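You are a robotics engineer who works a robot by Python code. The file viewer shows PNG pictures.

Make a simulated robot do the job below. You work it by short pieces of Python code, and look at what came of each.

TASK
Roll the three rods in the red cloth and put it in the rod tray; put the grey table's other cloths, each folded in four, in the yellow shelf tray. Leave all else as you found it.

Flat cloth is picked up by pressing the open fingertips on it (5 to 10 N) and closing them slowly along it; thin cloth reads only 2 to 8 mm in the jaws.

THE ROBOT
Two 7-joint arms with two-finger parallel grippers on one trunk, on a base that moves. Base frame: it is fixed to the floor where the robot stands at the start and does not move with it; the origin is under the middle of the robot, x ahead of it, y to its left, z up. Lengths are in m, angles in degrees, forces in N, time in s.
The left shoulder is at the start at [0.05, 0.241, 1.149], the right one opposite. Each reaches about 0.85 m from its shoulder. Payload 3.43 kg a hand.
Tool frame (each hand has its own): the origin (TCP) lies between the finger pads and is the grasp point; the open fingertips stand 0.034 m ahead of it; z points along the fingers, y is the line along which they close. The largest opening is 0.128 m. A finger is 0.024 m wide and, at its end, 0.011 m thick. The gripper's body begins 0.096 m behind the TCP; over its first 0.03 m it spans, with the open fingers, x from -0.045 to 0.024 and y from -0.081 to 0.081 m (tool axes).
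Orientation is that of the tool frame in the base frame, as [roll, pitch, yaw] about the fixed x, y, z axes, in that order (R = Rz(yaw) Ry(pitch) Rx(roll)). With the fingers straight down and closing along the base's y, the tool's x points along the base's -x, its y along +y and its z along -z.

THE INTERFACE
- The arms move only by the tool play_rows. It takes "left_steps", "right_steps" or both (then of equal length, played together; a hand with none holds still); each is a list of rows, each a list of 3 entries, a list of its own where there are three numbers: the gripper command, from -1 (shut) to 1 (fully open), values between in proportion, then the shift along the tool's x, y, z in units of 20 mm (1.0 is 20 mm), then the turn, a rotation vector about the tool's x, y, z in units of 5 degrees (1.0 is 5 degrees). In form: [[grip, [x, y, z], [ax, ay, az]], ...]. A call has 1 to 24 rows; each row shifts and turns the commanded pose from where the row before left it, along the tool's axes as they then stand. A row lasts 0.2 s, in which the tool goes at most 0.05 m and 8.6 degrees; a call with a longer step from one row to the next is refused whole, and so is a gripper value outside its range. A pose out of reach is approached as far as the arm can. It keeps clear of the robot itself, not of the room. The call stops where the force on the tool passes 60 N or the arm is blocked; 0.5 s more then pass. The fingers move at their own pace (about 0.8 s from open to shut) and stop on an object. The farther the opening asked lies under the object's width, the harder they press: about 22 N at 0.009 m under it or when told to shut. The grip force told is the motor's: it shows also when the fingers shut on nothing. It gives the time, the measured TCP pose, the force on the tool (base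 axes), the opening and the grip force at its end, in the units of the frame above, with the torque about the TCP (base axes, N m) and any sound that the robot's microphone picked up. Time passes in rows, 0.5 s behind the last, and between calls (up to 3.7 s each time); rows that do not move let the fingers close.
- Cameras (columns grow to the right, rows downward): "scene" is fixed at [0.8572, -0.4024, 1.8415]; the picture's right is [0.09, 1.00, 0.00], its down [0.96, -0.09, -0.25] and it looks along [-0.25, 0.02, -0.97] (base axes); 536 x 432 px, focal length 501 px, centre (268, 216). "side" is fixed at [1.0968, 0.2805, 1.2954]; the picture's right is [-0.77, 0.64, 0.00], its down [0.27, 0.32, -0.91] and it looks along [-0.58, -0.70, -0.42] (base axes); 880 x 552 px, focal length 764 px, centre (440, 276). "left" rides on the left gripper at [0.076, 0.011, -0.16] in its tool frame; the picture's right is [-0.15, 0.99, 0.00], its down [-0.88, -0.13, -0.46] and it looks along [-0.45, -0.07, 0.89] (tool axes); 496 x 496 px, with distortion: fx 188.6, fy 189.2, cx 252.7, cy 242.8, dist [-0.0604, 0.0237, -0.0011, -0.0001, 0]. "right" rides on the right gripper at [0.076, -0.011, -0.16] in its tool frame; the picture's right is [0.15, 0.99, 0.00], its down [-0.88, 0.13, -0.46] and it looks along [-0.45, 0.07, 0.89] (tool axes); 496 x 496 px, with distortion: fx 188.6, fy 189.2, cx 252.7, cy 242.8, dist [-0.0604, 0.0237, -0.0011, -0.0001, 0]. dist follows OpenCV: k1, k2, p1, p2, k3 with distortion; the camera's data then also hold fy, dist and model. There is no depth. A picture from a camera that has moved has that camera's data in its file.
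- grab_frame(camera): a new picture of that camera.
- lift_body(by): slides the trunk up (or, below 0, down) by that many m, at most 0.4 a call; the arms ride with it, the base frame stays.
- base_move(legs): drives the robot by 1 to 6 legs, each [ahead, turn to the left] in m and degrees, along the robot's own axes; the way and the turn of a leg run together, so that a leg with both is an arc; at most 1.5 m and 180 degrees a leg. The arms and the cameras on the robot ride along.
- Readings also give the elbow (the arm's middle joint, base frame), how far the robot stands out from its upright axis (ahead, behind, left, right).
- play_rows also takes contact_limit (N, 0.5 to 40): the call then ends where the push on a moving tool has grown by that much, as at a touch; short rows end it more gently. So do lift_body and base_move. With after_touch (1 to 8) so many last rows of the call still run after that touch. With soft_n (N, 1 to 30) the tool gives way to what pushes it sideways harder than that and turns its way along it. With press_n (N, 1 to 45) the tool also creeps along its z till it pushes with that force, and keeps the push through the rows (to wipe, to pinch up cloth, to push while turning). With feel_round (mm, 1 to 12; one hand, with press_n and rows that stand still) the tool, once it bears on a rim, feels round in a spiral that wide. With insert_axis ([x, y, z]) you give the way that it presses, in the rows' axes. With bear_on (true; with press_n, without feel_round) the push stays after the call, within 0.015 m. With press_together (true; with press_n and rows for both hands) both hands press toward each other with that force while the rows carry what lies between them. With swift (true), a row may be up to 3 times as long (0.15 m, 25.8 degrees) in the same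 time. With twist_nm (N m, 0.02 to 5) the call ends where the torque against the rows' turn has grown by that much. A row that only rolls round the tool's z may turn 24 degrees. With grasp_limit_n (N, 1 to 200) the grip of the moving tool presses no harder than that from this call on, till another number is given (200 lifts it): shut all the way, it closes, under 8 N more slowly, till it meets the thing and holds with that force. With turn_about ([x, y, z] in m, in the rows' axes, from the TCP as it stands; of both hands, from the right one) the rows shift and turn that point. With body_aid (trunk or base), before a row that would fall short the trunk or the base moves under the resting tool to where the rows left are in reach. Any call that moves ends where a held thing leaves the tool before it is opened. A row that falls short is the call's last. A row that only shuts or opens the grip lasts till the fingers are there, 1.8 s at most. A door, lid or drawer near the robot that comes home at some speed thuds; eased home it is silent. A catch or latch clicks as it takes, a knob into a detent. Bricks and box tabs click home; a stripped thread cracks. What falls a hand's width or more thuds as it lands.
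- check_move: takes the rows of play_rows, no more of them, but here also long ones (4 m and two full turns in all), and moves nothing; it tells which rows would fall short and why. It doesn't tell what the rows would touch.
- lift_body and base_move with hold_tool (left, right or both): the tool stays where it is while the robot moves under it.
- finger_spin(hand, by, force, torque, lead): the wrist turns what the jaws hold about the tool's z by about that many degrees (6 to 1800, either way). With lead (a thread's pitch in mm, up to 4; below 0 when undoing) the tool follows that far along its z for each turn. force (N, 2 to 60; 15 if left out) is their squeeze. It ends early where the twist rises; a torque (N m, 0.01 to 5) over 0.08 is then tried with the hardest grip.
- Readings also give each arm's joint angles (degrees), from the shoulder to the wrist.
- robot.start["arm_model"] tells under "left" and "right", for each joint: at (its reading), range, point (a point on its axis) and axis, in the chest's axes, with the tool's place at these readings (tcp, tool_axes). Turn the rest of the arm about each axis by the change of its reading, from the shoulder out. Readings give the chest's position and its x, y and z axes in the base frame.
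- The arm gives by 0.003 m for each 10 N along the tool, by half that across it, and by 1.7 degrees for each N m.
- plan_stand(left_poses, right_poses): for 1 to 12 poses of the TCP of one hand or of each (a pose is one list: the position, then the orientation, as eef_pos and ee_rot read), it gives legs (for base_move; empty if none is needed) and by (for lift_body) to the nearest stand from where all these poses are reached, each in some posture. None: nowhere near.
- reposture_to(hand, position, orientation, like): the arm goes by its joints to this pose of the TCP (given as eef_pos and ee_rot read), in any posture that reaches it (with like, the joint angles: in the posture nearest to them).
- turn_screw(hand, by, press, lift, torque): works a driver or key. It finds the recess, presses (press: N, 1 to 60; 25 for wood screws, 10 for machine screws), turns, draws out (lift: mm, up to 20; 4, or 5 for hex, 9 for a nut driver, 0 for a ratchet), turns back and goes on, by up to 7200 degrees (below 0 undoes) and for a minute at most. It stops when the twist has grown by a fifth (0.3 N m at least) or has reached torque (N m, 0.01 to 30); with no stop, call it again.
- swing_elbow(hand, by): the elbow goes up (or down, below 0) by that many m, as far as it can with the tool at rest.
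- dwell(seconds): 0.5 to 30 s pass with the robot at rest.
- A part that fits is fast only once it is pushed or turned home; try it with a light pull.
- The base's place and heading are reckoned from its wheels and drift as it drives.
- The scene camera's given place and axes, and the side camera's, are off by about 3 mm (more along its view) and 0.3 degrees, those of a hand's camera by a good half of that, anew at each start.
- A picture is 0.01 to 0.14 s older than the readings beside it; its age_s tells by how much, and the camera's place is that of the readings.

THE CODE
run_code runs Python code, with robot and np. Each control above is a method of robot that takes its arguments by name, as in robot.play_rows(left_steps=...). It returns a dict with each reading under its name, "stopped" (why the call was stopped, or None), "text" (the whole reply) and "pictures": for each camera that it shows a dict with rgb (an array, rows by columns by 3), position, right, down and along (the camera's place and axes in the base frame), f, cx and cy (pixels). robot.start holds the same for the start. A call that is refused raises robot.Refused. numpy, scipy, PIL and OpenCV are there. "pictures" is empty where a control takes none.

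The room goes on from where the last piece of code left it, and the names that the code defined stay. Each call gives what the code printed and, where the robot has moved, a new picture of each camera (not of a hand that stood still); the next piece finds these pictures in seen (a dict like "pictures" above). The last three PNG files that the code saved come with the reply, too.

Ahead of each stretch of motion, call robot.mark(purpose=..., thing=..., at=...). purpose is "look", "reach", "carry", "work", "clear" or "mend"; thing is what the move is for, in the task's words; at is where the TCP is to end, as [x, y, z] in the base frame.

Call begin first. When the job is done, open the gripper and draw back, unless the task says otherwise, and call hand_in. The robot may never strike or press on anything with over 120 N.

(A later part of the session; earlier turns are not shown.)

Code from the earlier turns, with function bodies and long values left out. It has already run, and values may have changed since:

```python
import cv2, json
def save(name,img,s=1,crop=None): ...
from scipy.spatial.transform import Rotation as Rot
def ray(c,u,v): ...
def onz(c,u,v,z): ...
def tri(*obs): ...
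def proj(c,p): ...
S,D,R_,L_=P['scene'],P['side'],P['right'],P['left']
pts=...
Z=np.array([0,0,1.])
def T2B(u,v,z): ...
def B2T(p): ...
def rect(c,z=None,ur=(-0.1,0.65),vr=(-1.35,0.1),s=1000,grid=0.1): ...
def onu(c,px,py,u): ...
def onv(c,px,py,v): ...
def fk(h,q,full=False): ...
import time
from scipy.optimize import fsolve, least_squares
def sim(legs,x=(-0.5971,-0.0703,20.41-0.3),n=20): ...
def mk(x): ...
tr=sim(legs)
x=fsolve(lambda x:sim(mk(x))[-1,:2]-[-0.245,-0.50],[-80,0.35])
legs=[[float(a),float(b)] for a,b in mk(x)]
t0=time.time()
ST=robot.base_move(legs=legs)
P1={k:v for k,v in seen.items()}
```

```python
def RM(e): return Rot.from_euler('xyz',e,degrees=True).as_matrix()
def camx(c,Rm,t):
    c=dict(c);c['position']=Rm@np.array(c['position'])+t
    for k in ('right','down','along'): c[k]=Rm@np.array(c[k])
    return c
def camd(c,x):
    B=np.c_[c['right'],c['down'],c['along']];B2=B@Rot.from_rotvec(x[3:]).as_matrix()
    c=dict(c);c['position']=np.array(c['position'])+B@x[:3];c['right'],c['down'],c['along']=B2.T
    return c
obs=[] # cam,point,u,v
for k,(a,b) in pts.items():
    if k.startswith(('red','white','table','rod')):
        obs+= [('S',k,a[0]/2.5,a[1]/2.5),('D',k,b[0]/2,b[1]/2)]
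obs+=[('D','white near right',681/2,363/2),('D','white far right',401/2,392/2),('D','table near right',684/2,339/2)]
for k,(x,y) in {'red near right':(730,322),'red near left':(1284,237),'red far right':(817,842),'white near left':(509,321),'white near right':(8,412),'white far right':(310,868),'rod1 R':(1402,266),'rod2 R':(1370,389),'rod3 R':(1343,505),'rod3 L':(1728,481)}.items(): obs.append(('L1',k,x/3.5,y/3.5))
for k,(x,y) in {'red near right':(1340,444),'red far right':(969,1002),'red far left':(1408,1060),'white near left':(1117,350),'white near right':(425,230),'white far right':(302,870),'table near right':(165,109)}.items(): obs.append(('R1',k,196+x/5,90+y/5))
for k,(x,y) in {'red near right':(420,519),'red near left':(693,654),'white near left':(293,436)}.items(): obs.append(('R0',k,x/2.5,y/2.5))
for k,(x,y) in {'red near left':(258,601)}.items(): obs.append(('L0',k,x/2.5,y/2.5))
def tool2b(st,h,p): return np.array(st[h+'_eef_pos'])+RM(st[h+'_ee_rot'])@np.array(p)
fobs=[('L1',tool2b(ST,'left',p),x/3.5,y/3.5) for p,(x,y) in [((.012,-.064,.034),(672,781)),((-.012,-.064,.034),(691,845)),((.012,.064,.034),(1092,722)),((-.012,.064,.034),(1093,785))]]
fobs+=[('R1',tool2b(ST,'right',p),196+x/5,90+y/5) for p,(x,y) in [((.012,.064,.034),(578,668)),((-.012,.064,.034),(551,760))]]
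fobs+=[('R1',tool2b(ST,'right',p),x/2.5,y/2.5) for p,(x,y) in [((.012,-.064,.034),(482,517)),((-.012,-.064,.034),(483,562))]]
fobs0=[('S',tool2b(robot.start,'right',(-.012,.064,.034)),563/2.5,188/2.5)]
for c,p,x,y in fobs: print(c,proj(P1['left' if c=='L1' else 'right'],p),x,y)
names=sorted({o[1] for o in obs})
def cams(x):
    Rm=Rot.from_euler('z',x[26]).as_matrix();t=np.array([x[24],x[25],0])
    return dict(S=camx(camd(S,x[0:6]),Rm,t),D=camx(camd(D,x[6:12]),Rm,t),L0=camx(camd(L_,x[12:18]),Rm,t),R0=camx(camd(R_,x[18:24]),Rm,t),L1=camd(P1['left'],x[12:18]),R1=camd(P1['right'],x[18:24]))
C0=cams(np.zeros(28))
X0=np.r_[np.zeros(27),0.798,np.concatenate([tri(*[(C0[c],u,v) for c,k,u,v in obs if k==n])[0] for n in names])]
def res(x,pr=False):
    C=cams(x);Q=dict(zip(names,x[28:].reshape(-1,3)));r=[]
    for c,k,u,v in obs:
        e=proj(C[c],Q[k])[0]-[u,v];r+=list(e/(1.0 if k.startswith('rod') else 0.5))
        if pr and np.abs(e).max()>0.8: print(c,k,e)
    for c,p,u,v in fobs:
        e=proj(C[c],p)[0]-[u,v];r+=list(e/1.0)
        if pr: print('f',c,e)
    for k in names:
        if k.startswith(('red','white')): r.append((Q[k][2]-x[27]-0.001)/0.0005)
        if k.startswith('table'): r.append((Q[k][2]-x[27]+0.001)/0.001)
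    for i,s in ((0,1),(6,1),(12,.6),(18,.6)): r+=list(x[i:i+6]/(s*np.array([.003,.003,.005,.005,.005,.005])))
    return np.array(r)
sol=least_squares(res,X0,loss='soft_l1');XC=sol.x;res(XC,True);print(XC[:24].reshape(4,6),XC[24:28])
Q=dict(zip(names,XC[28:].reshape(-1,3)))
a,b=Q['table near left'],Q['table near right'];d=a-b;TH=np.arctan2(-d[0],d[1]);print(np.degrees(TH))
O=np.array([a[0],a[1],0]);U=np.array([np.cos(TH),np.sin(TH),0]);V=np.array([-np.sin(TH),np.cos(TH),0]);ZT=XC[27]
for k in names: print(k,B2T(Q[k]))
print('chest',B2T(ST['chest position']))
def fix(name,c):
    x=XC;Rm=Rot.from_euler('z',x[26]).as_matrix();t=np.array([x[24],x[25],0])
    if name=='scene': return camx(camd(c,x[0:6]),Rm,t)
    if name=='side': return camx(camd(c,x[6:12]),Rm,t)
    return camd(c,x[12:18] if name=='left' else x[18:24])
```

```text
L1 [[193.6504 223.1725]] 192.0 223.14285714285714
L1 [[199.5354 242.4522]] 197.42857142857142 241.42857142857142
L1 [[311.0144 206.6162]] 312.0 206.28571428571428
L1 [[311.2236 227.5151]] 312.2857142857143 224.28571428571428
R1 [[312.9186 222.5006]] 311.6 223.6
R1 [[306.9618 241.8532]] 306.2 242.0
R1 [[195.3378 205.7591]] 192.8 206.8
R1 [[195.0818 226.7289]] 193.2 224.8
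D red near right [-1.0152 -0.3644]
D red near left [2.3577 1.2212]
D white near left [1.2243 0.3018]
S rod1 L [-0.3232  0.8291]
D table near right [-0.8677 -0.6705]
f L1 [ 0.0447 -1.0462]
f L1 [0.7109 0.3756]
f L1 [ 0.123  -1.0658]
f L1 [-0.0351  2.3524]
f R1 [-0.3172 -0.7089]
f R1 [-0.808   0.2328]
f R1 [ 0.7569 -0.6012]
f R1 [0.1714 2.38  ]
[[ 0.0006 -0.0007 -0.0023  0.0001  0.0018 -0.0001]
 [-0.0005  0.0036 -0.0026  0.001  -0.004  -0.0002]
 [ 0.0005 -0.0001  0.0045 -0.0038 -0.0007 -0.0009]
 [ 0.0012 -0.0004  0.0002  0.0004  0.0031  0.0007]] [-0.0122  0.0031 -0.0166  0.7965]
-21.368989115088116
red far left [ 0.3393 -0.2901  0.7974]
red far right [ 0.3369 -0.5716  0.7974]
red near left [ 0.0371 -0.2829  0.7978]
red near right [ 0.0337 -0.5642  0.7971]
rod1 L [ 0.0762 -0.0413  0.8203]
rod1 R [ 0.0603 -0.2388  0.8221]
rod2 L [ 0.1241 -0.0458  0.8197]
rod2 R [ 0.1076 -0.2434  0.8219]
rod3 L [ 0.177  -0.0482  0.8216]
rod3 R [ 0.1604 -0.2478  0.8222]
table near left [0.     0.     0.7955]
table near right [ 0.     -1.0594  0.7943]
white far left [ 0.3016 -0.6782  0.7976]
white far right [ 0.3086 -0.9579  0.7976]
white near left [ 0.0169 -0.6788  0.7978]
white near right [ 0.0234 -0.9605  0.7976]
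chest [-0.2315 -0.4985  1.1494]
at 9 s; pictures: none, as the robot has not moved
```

```python
from scipy.interpolate import PchipInterpolator
from scipy.spatial.transform import Slerp
TB=np.c_[U,V,Z]
TIP=0.034
def ori(az,tilt=0,taz=0):
    "camera side toward azimuth az (0 = into the table, 90 = left); fingertips lean by tilt toward azimuth taz; table frame"
    a=np.radians(az);x=np.array([np.cos(a),np.sin(a),0]);z=np.array([0,0,-1.]);R0=np.c_[x,np.cross(z,x),z]
    b=np.radians(taz);d=np.array([np.cos(b),np.sin(b),0])
    return Rot.from_rotvec(np.cross(z,d)*np.radians(tilt)).as_matrix()@R0
def cur(h,st=None):
    st=st or ST;Rm=TB.T@RM(st[h+'_ee_rot']);return B2T(st[h+'_eef_pos'])+TIP*Rm[:,2],Rm
GR={'left':0.128,'right':0.128}
def g2c(g): return float(np.clip(g/0.064-1,-1,1))
def W(p=None,R=None,g=None,v=None,n=None): return dict(p=None if p is None else np.array(p,float),R=R,g=g,v=v,n=n)
def fill(h,ws,start=None):
    p,Rm=start or cur(h);g=GR[h];out=[dict(p=p,R=Rm,g=g)]
    for w in ws:
        p=w['p'] if w['p'] is not None else p;Rm=w['R'] if w['R'] is not None else Rm;g=w['g'] if w['g'] is not None else g
        out.append(dict(p=p,R=Rm,g=g,v=w['v'],n=w['n']))
    return out
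def nrows(a,b,vdef):
    if b['n']: return b['n']
    v=b['v'] or vdef;ang=np.degrees(Rot.from_matrix(a['R'].T@b['R']).magnitude())
    return int(max(1,np.ceil(np.linalg.norm(b['p']-a['p'])/(v*0.2)-0.15),np.ceil(ang/7.8)))
def sample(f,ns,smooth=True):
    k=np.r_[0,np.cumsum(ns)];t=np.arange(k[-1]+1);pp=np.array([w['p'] for w in f])
    p=PchipInterpolator(k,pp)(t) if smooth and len(f)>2 else np.c_[[np.interp(t,k,pp[:,i]) for i in range(3)]].T
    Rs=Slerp(k,Rot.from_matrix([w['R'] for w in f]))(t).as_matrix();g=np.interp(t,k,[w['g'] for w in f])
    return p,Rs,g
def torows(p,Rs,g):
    tcp=p-TIP*Rs[:,:,2];rows=[]
    for i in range(1,len(p)):
        d=Rs[i-1].T@(tcp[i]-tcp[i-1]);a=np.degrees(Rot.from_matrix(Rs[i-1].T@Rs[i]).as_rotvec())
        rows.append([g2c(g[i]),[round(float(x),4) for x in d/0.02],[round(float(x),4) for x in a/5]])
    return rows
def plan(left=None,right=None,v=0.2,smooth=True,lim=2.47):
    F={h:fill(h,ws) for h,ws in (('left',left),('right',right)) if ws}
    m=len(next(iter(F.values())));assert all(len(f)==m for f in F.values())
    ns=np.array([max(nrows(f[i],f[i+1],v) for f in F.values()) for i in range(m-1)])
    for it in range(60):
        SM={h:sample(f,ns,smooth) for h,f in F.items()};rows={h:torows(*s) for h,s in SM.items()}
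        bad=[i for r in rows.values() for i,x in enumerate(r) if np.linalg.norm(x[1])>lim or np.linalg.norm(x[2])>1.7*lim/2.47]
        if not bad: break
        ns[np.searchsorted(np.cumsum(ns),min(bad),side='right')]+=1
    return rows,SM
def stat(hs=('left','right')):
    for h in hs:
        p,Rm=cur(h);print(h,'tip',p,'z',Rm[:,2].round(2),'x',Rm[:,0].round(2),'gap',ST[h+'_finger_gap'],'gf',ST[h+'_grip_force'],'F',(TB.T@ST[h+'_wrist_force']).round(1),'q',ST[h+'_joint angles'],'elb',B2T(ST[h+'_elbow']).round(2))
KNOWN=('t:','left_','right_','trunk travel','robot x','stands out','chest ')
def extra(r):
    x=[l for l in r['text'].split('\n') if not l.startswith(KNOWN) or 'mean' in l]
    if x or r['stopped']: print('>>',r['stopped'],x)
PIC={}
def play(rows,**kw):
    global ST
    r=robot.play_rows(**{h+'_steps':x for h,x in rows.items()},**kw);ST=r;extra(r)
    for k,c in r['pictures'].items(): PIC[k]=fix(k,c)
    return r
def go(left=None,right=None,v=0.2,smooth=True,chk=True,quiet=False,**kw):
    rows,SM=plan(left,right,v,smooth,7.3 if kw.get('swift') else 2.47);n=len(next(iter(rows.values())))
    k=int(np.ceil(n/24));cuts=np.linspace(0,n,k+1).round().astype(int)
    for a,b in zip(cuts[:-1],cuts[1:]):
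        part={h:x[a:b] for h,x in rows.items()}
        if chk:
            c=robot.check_move(**{h+'_steps':x for h,x in part.items()})
            if 'every row is in reach' not in c['text']: raise RuntimeError('rows %d..%d of %d: '%(a,b,n)+c['text'])
        r=play(part,**kw)
        for h in rows: GR[h]=float(SM[h][2][b])
        if r['stopped']: break
    if not quiet: stat(rows.keys())
    return r
def check(left=None,right=None):
    rows={h:torows(*sample(fill(h,ws),np.ones(len(ws),int),False)) for h,ws in (('left',left),('right',right)) if ws}
    t=robot.check_move(**{h+'_steps':x for h,x in rows.items()})['text'];print(t);return t
def mark(purpose,thing,p,R=None):
    p=np.array(p,float)-TIP*(R[:,2] if R is not None else np.array([0,0,-1.]))
    robot.mark(purpose=purpose,thing=thing,at=[round(float(a),4) for a in T2B(*p)])
def grab(*names):
    for k in names:
        r=robot.grab_frame(camera=k);PIC[k]=fix(k,r['pictures'][k])
stat()
for az in (90,-90):
    check(left=[W((0.168,-0.148,0.9),ori(135 if az==90 else -135)),W((0.168,-0.148,0.815),ori(az)),W((0.168,-0.148,0.9)),W((0.275,-0.43,0.9)),W((0.275,-0.43,0.8)),W((0.068,-0.14,0.9)),W((0.068,-0.14,0.81)),W((0.33,-0.35,0.8)),W((0.04,-0.35,0.8)),W((0.2,-0.35,0.95)),W((0.38,-0.35,0.85))])
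for az in (90,-90):
    check(right=[W((0.1,-0.7,0.95),ori(135 if az==90 else -135)),W((0.33,-0.51,0.85),ori(az)),W((0.33,-0.51,0.8)),W((0.04,-0.51,0.8)),W((0.2,-0.51,0.95)),W((0.38,-0.51,0.85))])
```

```text
left tip [ 0.2085 -0.506   1.0289] z [ 0. -0. -1.] x [-1.   -0.01  0.  ] gap 0.128 gf 0.0 F [-1.7  1.3 -0.1] q [108.6, 8.4, -86.8, 81.2, -72.5, 98.4, -105.4] elb [ 0.11 -0.23  1.25]
right tip [ 0.1267 -0.9976  1.0005] z [ 0. -0. -1.] x [-1.   -0.01  0.  ] gap 0.128 gf 0.1 F [-0.3 -0.6 -0.2] q [154.7, 88.0, -133.9, 101.3, 96.1, -110.0, 13.5] elb [-0.15 -1.05  1.17]
left hand would fall short: row 1, 2, 3, 4, 5, 6, 7, 8, 9, 10, 11 (row 1: joint 7 at its end (1 is at the shoulder); short by 0.036 m and 5.0 degrees; another posture of the arm reaches the last pose; with body_aid the robot looks for a place from which the rows are in reach)
every row is in reach
right hand would fall short: row 2, 3, 4, 5, 6 (row 2: the arm would meet the other arm; short by 0.191 m and 28.0 degrees; no clear posture reaches the last pose from here; it does with the base 0.3 m ahead and 0.0 to the left; it does with the tool turned by [6.0, -14.0, 0.0] degrees about the base axes; with body_aid the robot looks for a place from which the rows are in reach)
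right hand would fall short: row 2, 3, 4, 5, 6 (row 2: the arm would meet the other arm; short by 0.191 m and 28.0 degrees; no clear posture reaches the last pose from here; it does with the base 0.3 m ahead and 0.0 to the left; it does with the tool turned by [6.0, -14.0, 0.0] degrees about the base axes; with body_aid the robot looks for a place from which the rows are in reach)
at 9 s; pictures: scene, side
```

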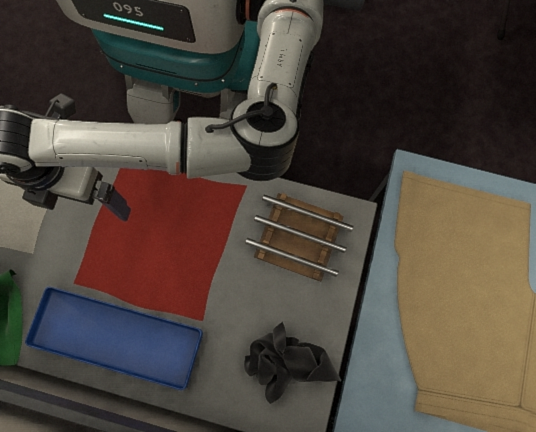

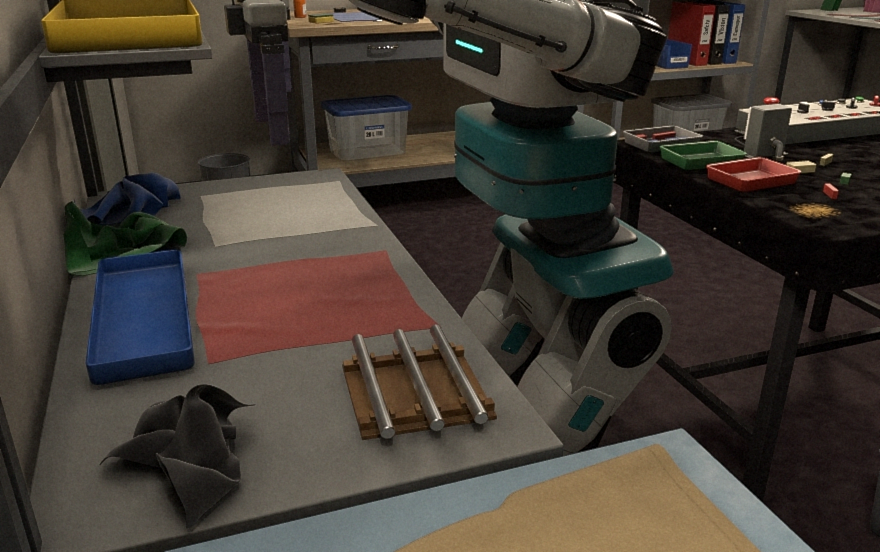

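```python
rods=[(B2T(Q['rod%d L'%i])+B2T(Q['rod%d R'%i]))/2 for i in (1,2,3)];print(rods)
RR=ori(-94.8);c=rods[2]
mark('reach','rod',(c[0],c[1],0.8155))
go(left=[W((c[0],c[1]-0.03,0.92),RR,0.036),W((c[0],c[1],0.86),v=0.15),W((c[0],c[1],0.835),v=0.08)])
grab('scene','side','left')
def overlay(c,segs,crop=None,s=3,gam=1.0):
    img=np.clip((c['rgb']/255.)**gam*255,0,255).astype(np.uint8)
    x0,y0,x1,y1=crop or (0,0,img.shape[1],img.shape[0])
    im=cv2.resize(img[y0:y1,x0:x1],None,fx=s,fy=s,interpolation=cv2.INTER_CUBIC)
    for sg in segs:
        q=(proj(c,np.array([T2B(*p) for p in sg]))-[x0,y0])*s
        for a in q: cv2.circle(im,tuple(int(x) for x in a),3,(0,255,0),1)
        for a,b in zip(q[:-1],q[1:]): cv2.line(im,tuple(int(x) for x in a),tuple(int(x) for x in b),(0,255,0),1)
    return im
def tips(h):
    p,Rm=cur(h);g=ST[h+'_finger_gap']/2
    return [[p+Rm@[sx*0.012,sy*g,0] for sx in (-1,1)] for sy in (-1,1)]
sg=[list(np.linspace(B2T(Q['rod%d L'%i]),B2T(Q['rod%d R'%i]),6)) for i in (1,2,3)]+tips('left')
save('a.png',overlay(PIC['left'],sg,(100,50,400,320),4));save('b.png',overlay(PIC['side'],sg,(300,250,540,460),5))
```

```text
[array([ 0.0682, -0.1401,  0.8212]), array([ 0.1159, -0.1446,  0.8208]), array([ 0.1687, -0.148 ,  0.8219])]
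>> None ["left joints allow a turn about the tool's z of: [110.0, -220.0]"]
left tip [ 0.1685 -0.1475  0.8346] z [-0.   -0.01 -1.  ] x [-0.08 -1.    0.01] gap 0.0361 gf 0.0 F [-0.6 -1.4 -2.5] q [93.6, 70.8, -102.7, 112.2, -92.0, 80.9, -54.2] elb [-0.07  0.03  1.15]
at 12 s; pictures: scene, left, side, a.png, b.png
```

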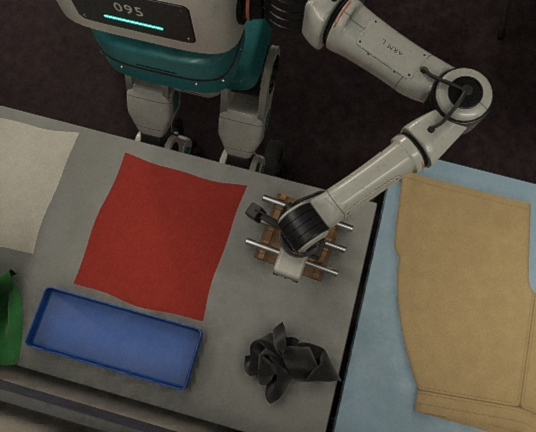

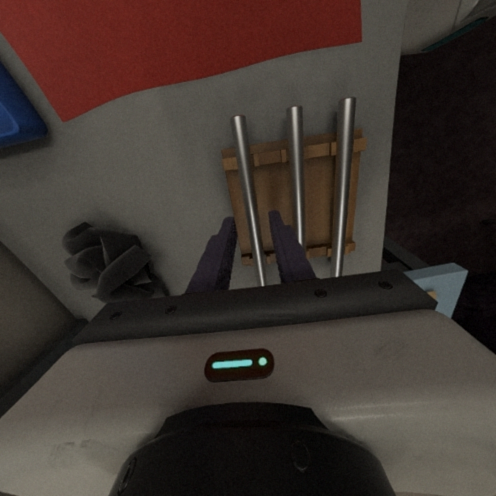

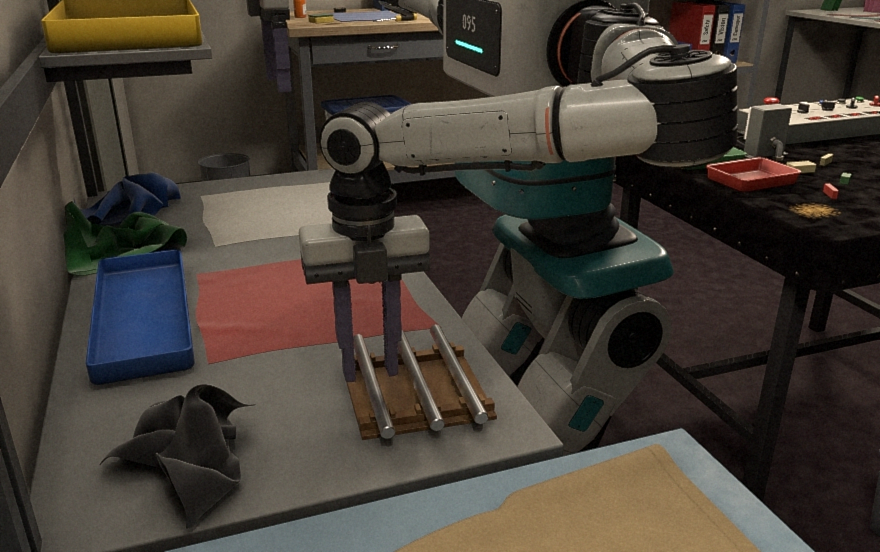

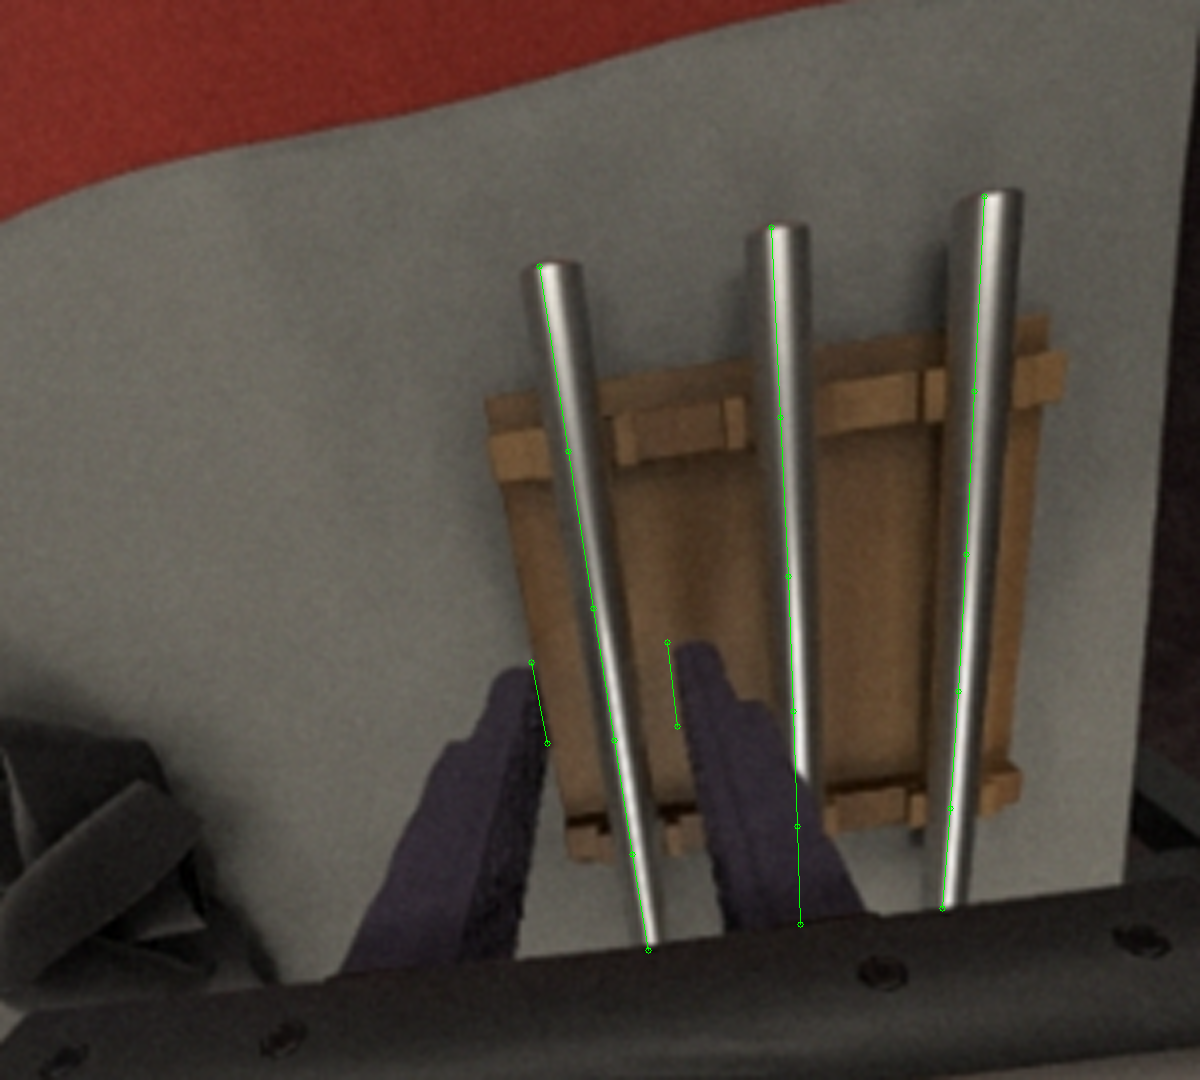

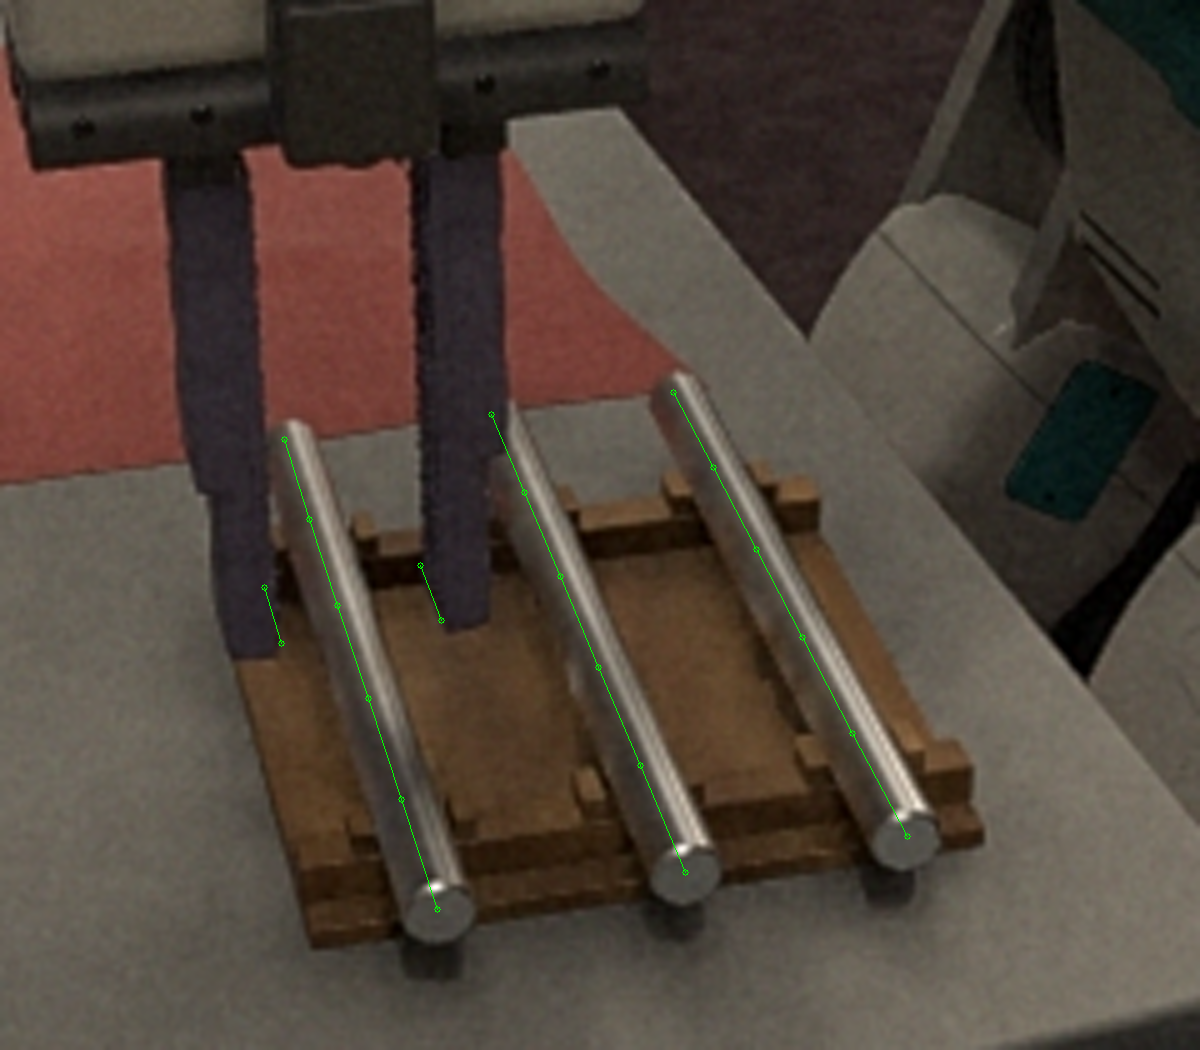

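```python
def extra(r):
    x=[l for l in r['text'].split('\n') if (not l.startswith(KNOWN) and 'joints allow' not in l) or 'mean' in l]
    if x or r['stopped']: print('>>',r['stopped'],x)
c=rods[2]
go(left=[W((c[0]-0.0005,c[1],0.8165),RR,v=0.05),W(g=0.0,n=1)],smooth=False)
RP=ori(-90.5);VC=-0.431
mark('carry','rod',(0.287,VC,0.802))
go(left=[W((c[0],c[1],0.86),v=0.1),W((0.22,-0.28,0.885)),W((0.287,VC,0.84),RP),W((0.287,VC,0.808),v=0.08)])
go(left=[W((0.287,VC,0.797),n=4)],contact_limit=5)
```

```text
left tip [ 0.1682 -0.1478  0.8169] z [ 0.    0.01 -1.  ] x [-0.08 -1.   -0.01] gap 0.014 gf 22.1 F [ 0.1 -1.4  0.3] q [92.3, 70.1, -104.9, 112.1, -94.4, 78.1, -53.1] elb [-0.07  0.03  1.15]
left tip [ 0.2867 -0.4317  0.8074] z [ 0. -0. -1.] x [-0.01 -1.    0.  ] gap 0.014 gf 21.8 F [-0.9  1.2 -1. ] q [89.0, 15.2, -102.0, 75.3, -87.8, 77.7, -31.4] elb [ 0.12 -0.19  1.14]
>> stopped in row 4 (left hand): the force on the tool changed by as much as was asked; the commanded pose now lies on the row's line, as far along as the tool got ["stopped in row 4 (left hand): the force on the tool changed by as much as was asked; the commanded pose now lies on the row's line, as far along as the tool got"]
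left tip [ 0.2872 -0.431   0.8011] z [ 0.  0. -1.] x [-0.01 -1.   -0.  ] gap 0.014 gf 21.7 F [-1.8 -0.7 -0.6] q [88.4, 14.9, -102.4, 74.8, -88.3, 77.4, -31.4] elb [ 0.12 -0.19  1.14]
at 19 s; pictures: scene, left, side
```

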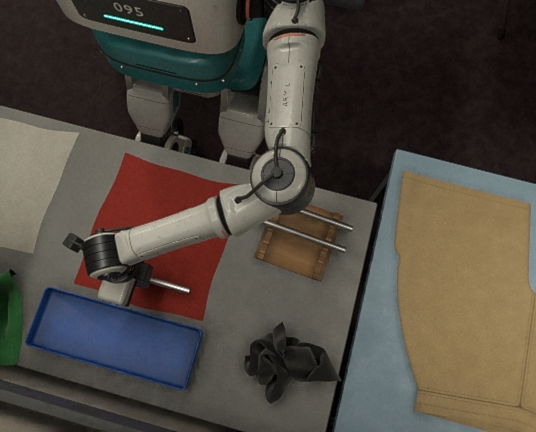

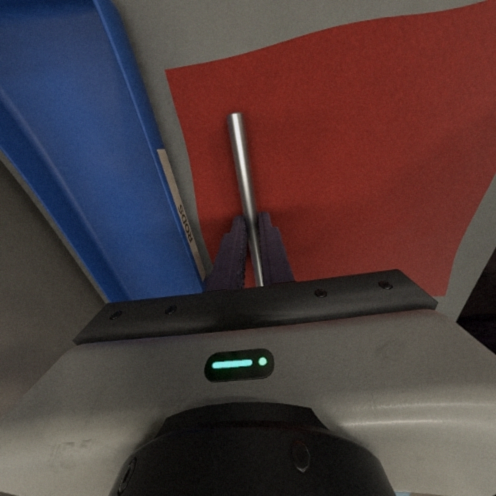

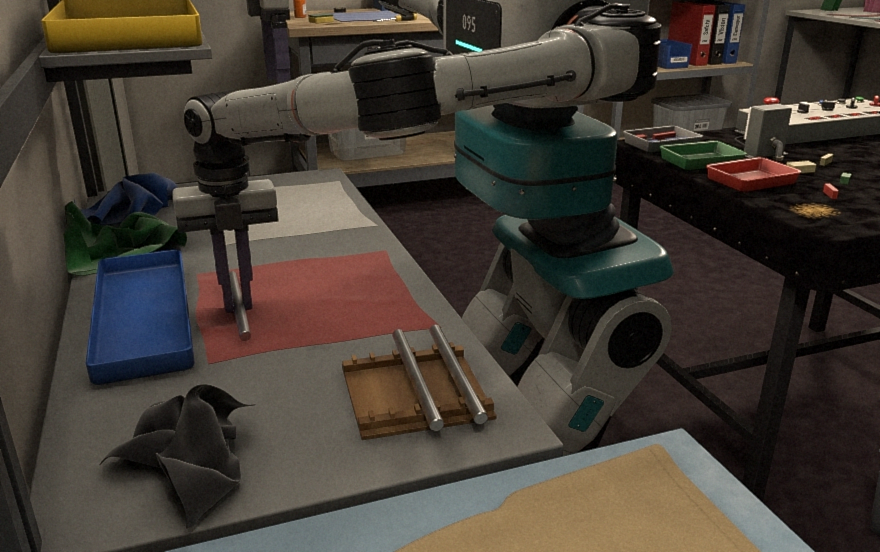

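```python
GR['left']=0.0
def fetch(c,u,first=None):
    p,_=cur('left')
    mark('clear','rod',(p[0],p[1],0.84))
    go(left=[W(g=0.021,n=1)],quiet=True)
    mark('reach','rod',(c[0],c[1],0.8165))
    go(left=[W((p[0],p[1],0.835),v=0.09),W(((p[0]+c[0])/2,-0.29,0.875),g=0.034),W((c[0]-0.0005,c[1],0.85),RR),W((c[0]-0.0005,c[1],0.8165),v=0.07)],quiet=True)
    go(left=[W(g=0.0,n=1)])
    assert 0.012<ST['left_finger_gap']<0.017
    mark('carry','rod',(u,VC,0.8015))
    go(left=[W((c[0],c[1],0.86),v=0.1),W(((u+c[0])/2,-0.28,0.885)),W((u,VC,0.84),RP),W((u,VC,0.808),v=0.08),W((u,VC,0.8015),n=2)])
fetch(rods[1],0.2565)
```

```text
>> None ['left_mean force: [-1.14, -0.1, -0.32]', 'right_mean force: [-0.32, -0.17, 0.13]']
>> None ['left_mean force: [-1.62, -0.11, -0.9]', 'right_mean force: [-0.73, 0.83, 0.64]']
left tip [ 0.1151 -0.1443  0.8156] z [ 0.   -0.01 -1.  ] x [-0.08 -1.    0.01] gap 0.014 gf 22.0 F [-1.  -0.6 -0.8] q [92.8, 79.1, -106.0, 123.0, -96.6, 78.4, -51.2] elb [-0.11  0.05  1.15]
left tip [ 0.257  -0.4308  0.801 ] z [-0.  0. -1.] x [-0. -1. -0.] gap 0.014 gf 22.1 F [-0.7  1.2 -0.4] q [89.1, 17.7, -103.1, 83.2, -89.2, 76.9, -25.5] elb [ 0.12 -0.18  1.14]
at 27 s; pictures: scene, left, side
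```

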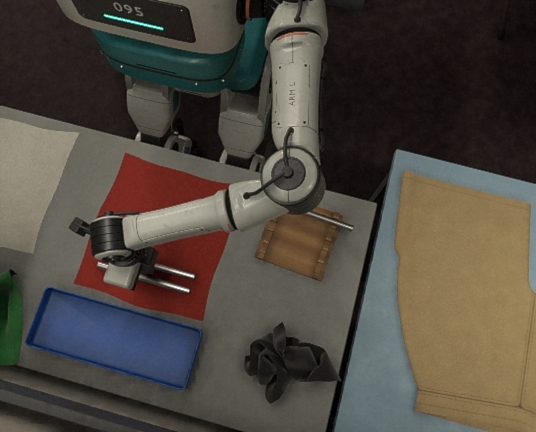

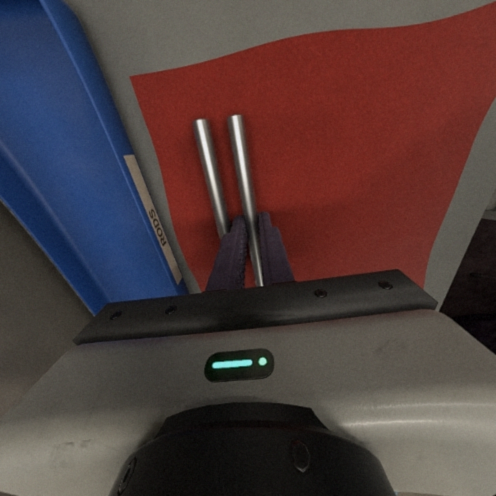

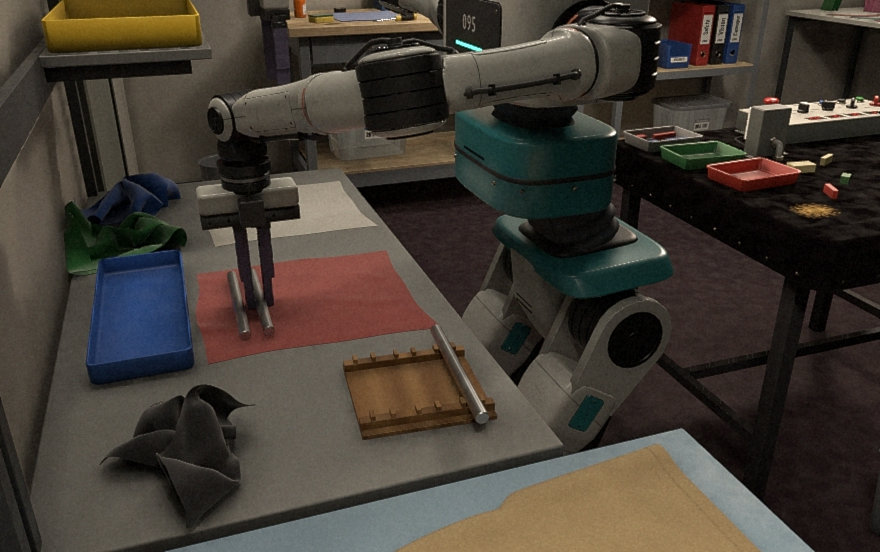

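```python
def extra(r):
    x=[l for l in r['text'].split('\n') if (not l.startswith(KNOWN) and 'joints allow' not in l and not l.startswith('stopped in'))]
    if x or r['stopped']: print('>>',r['stopped'],x)
fetch(rods[0],0.2255)
```

```text
left tip [ 0.0676 -0.1391  0.8156] z [-0. -0. -1.] x [-0.08 -1.    0.  ] gap 0.014 gf 22.4 F [-2.4 -0.3 -0.3] q [92.9, 87.5, -107.2, 131.7, -99.3, 79.3, -50.5] elb [-0.16  0.05  1.14]
left tip [ 0.2258 -0.4315  0.8019] z [ 0.  0. -1.] x [-0.01 -1.   -0.  ] gap 0.014 gf 21.7 F [-1.1 -0.3 -1.4] q [89.9, 20.3, -103.4, 91.9, -90.6, 76.7, -19.6] elb [ 0.11 -0.16  1.14]
at 36 s; pictures: scene, left, side
```

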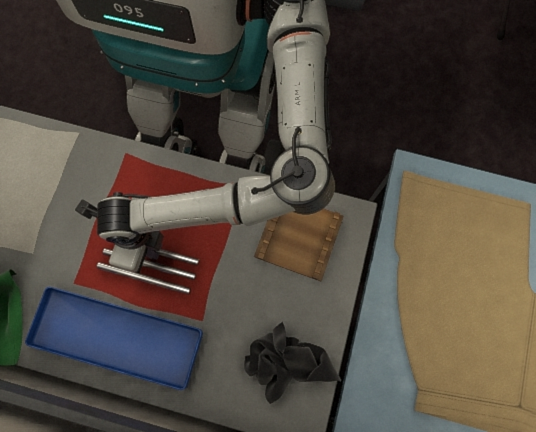

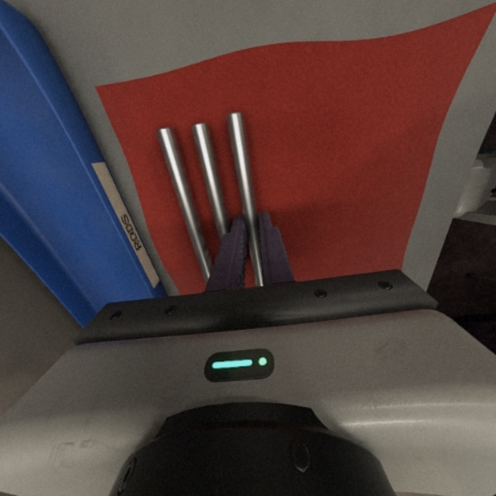

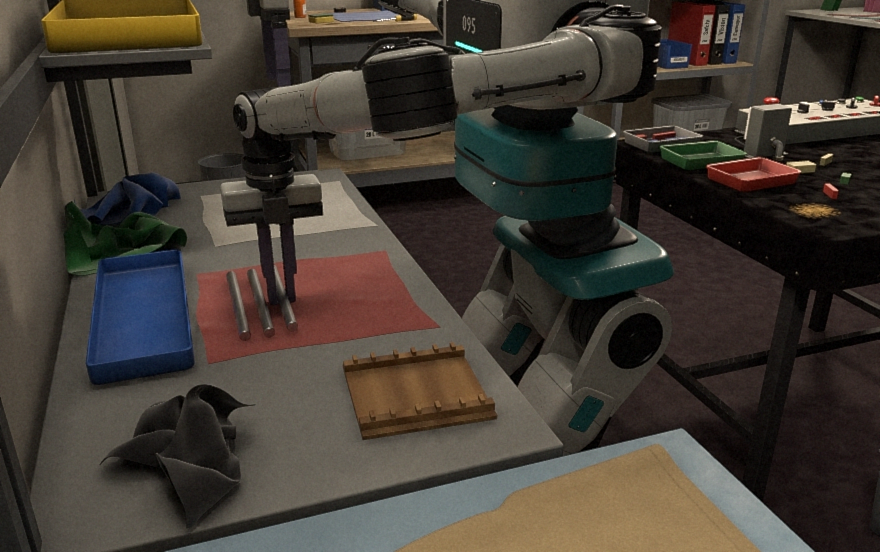

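```python
p,_=cur('left')
mark('work','three rods',(0.253,VC,0.803))
go(left=[W(g=0.021,n=1)],quiet=True)
go(left=[W((p[0],p[1],0.828),RP,v=0.07),W((0.254,VC,0.836),g=0.098,n=3),W((0.254,VC,0.832),n=1),W((0.254,VC,0.803),v=0.06)],quiet=True)
go(left=[W(g=0.047,n=10)])
```

```text
left tip [ 0.2534 -0.4308  0.8027] z [ 0. -0. -1.] x [-0.01 -1.    0.  ] gap 0.0468 gf 0.1 F [-0.5 -0.3  0.3] q [89.6, 18.3, -103.5, 84.8, -89.2, 76.4, -24.8] elb [ 0.11 -0.17  1.14]
at 42 s; pictures: scene, left, side
```

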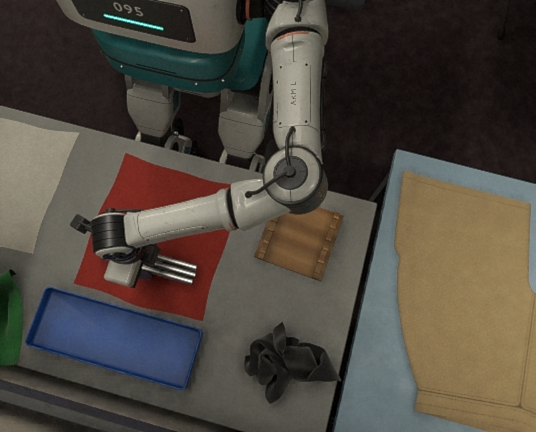

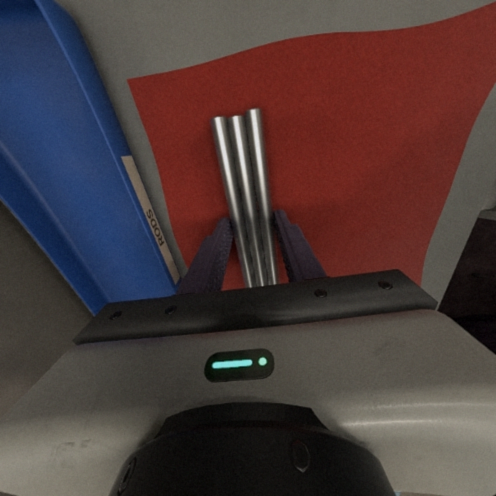

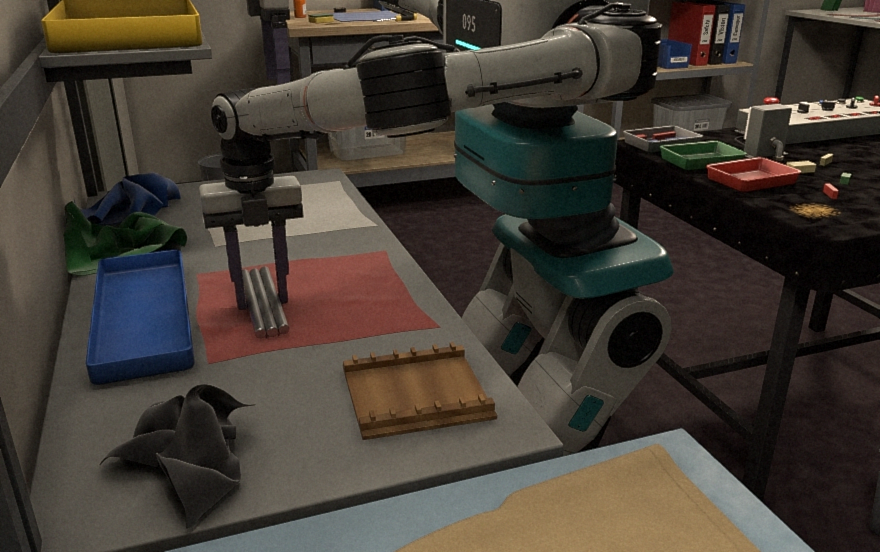

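```python
grab('scene','left','side')
kw=dict(ur=(0.2,0.4),vr=(-0.62,-0.24),s=3000,grid=0.02)
save('a.png',np.vstack([rect(fix('scene',S),z=ZT+0.001,**kw),rect(PIC['left'],z=ZT+0.001,**kw)]))
save('b.png',np.vstack([rect(fix('scene',S),z=0.827,**kw),rect(PIC['left'],z=0.827,**kw)]))
RT=ori(-90,55,0)
check(left=[W((0.254,VC,0.84)),W((0.32,-0.335,0.85)),W((0.32,-0.335,0.8)),W((0.29,-0.335,0.84),ori(-90,25,0)),W((0.255,-0.335,0.83),RT),W((0.19,-0.335,0.87),RT),W((0.05,-0.335,0.85),ori(-90)),W((0.05,-0.335,0.8),ori(-90))],
      right=[W((0.2,-0.7,0.93),ori(-135)),W((0.32,-0.525,0.85),ori(-90)),W((0.32,-0.525,0.8)),W((0.29,-0.525,0.84),ori(-90,25,0)),W((0.255,-0.525,0.83),RT),W((0.19,-0.525,0.87),RT),W((0.05,-0.525,0.85),ori(-90)),W((0.05,-0.525,0.8),ori(-90))])
```

```text
left hand would fall short: row 5, 6, 7, 8 (row 5: joint 3, 5 at its end (1 is at the shoulder); short by 0.005 m and 3.0 degrees; another posture of the arm reaches the last pose; with body_aid the robot looks for a place from which the rows are in reach)
at 42 s; pictures: scene, side, a.png, b.png
```

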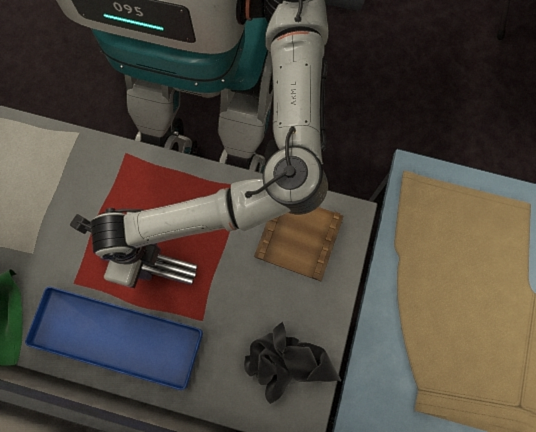

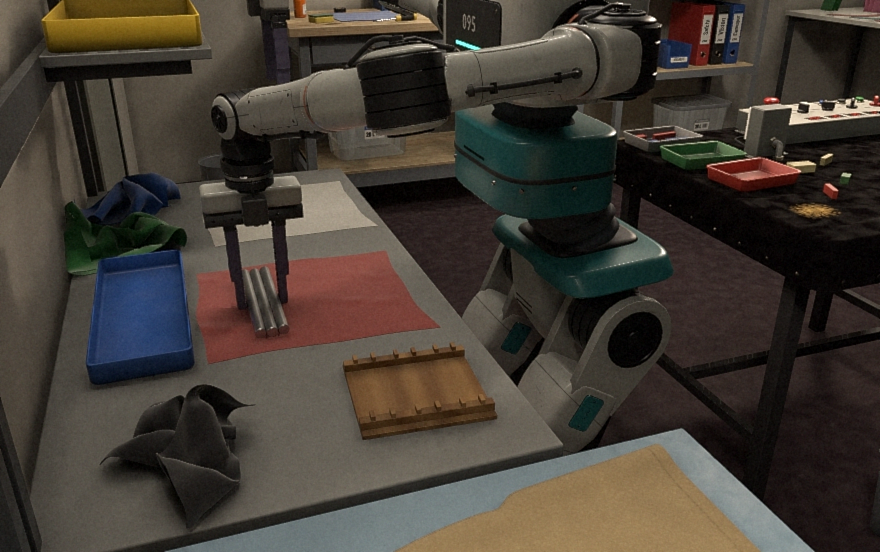

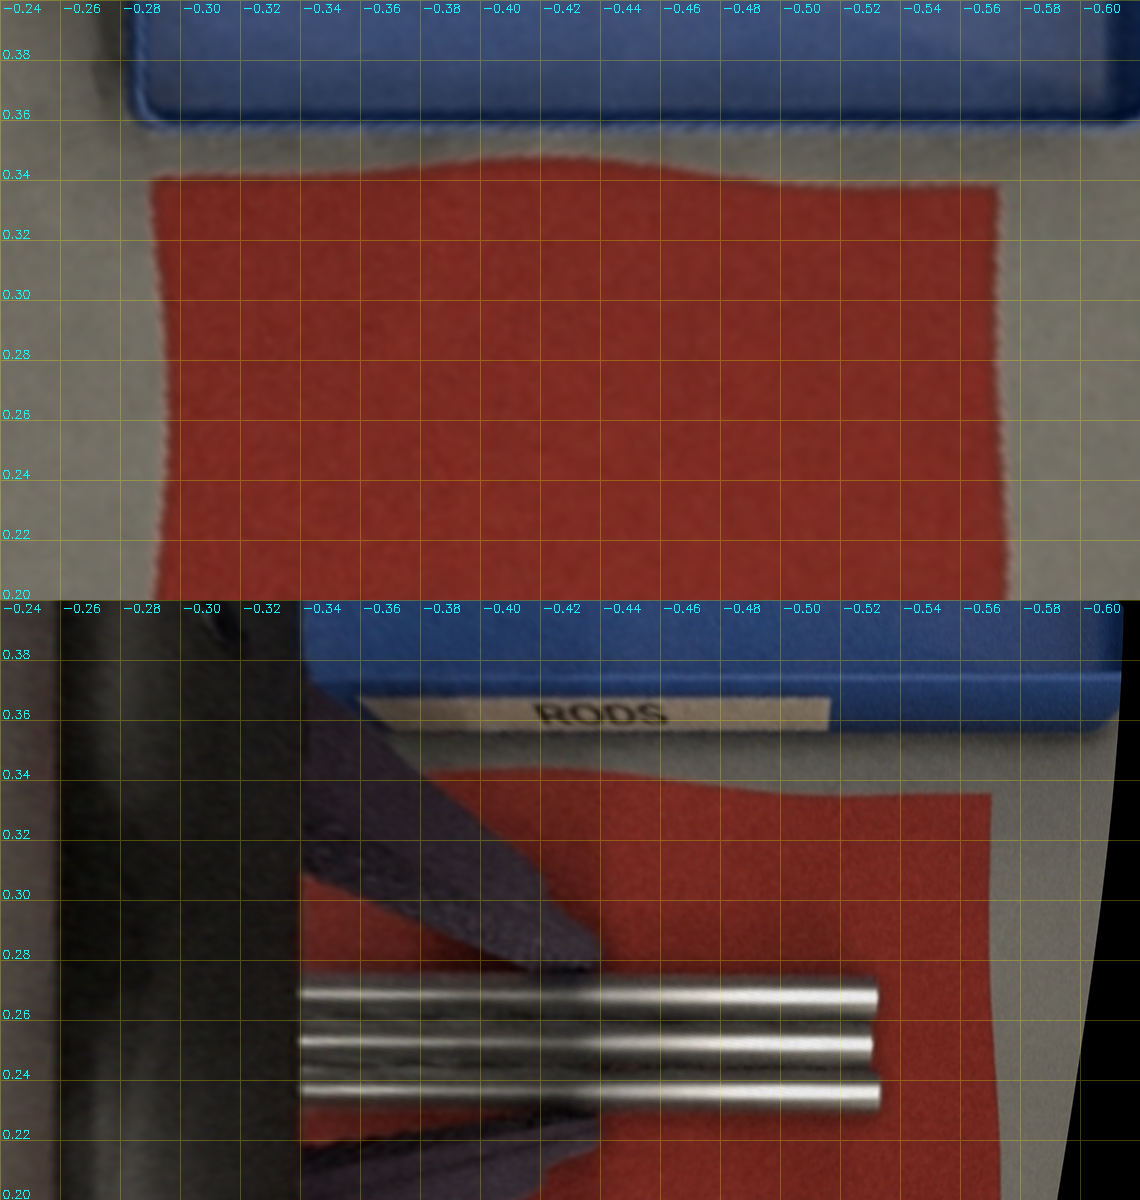

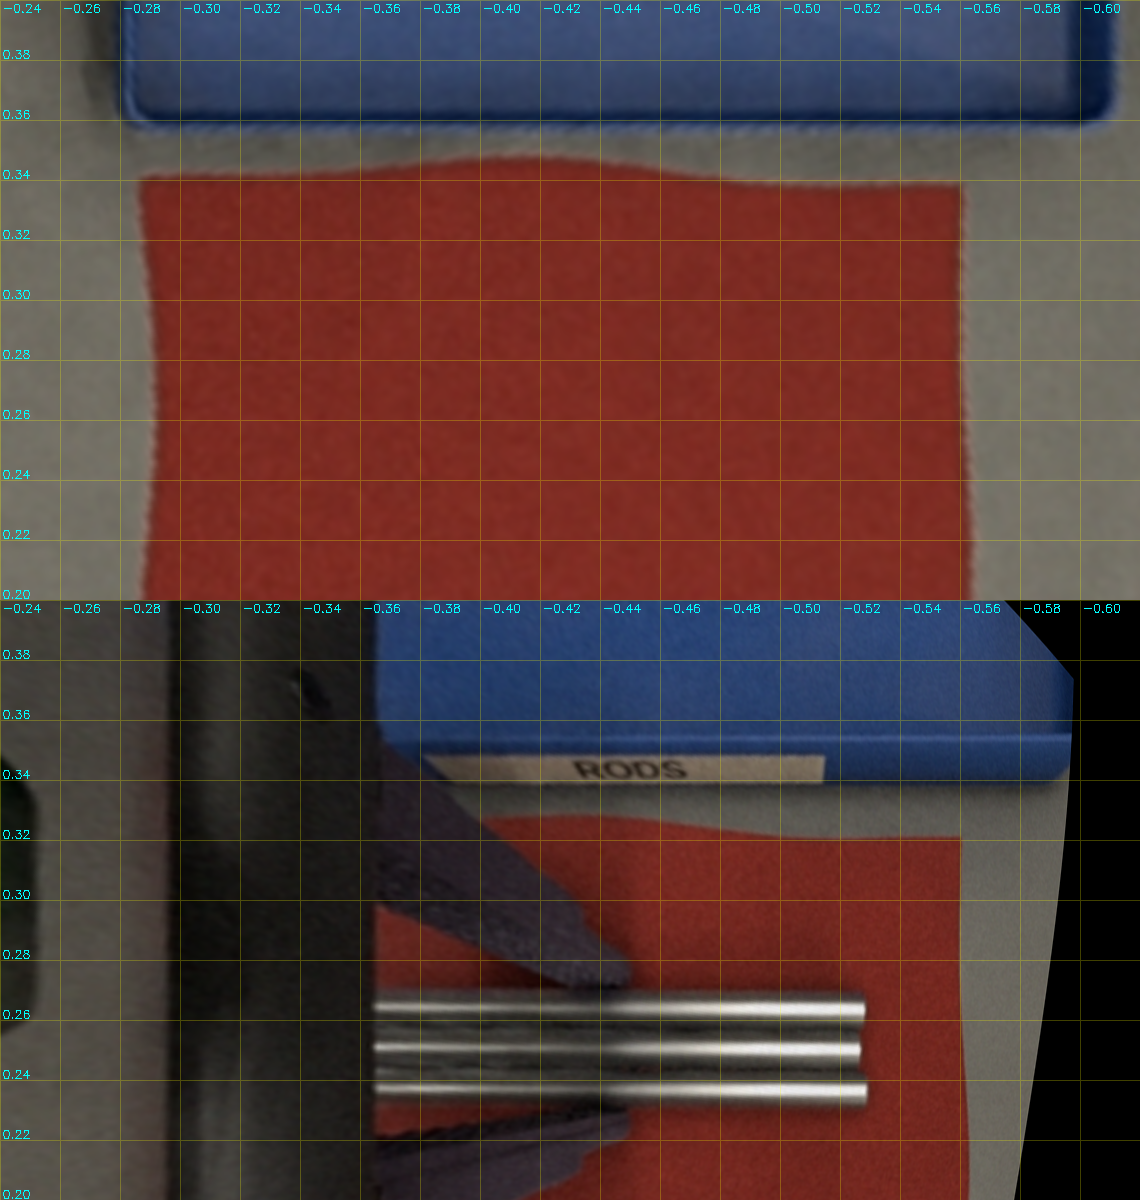

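```python
R9=ori(-90)
mark('reach','red cloth',(0.318,-0.335,0.80))
go(left=[W(g=0.056,n=1),W((0.254,VC,0.84),v=0.1),W((0.30,-0.36,0.865),R9,g=0.03),W((0.318,-0.335,0.845),v=0.1),W((0.318,-0.335,0.803),v=0.07)],
   right=[W((0.13,-0.96,0.995),ori(-175),n=1),W((0.16,-0.82,0.96),ori(-150),g=0.09),W((0.285,-0.57,0.885),R9,g=0.03),W((0.314,-0.525,0.845)),W((0.314,-0.525,0.803))])
```

```text
>> stopped in row 12 (right hand): the force on the tool passed its limit at 75 N (the readings are from after the stop); the commanded pose is now the measured one ['stops so far: 1, the hardest at 75 N']
left tip [ 0.277  -0.3957  0.8611] z [ 0. -0. -1.] x [-0.01 -1.    0.  ] gap 0.0328 gf 0.1 F [-1.5  1.3 -1.4] q [94.6, 22.9, -100.1, 83.5, -84.9, 82.1, -31.5] elb [ 0.11 -0.15  1.17]
right tip [ 0.2316 -0.6601  0.9188] z [-0. -0. -1.] x [-0.4  -0.91  0.  ] gap 0.0372 gf 0.0 F [-0.7 -1.3 -0.5] q [115.6, 35.5, -116.6, 100.7, 109.0, -76.2, -7.3] elb [ 0.07 -0.9   1.25]
at 45 s; hardest force stop 75 N; pictures: scene, right, left, side
```

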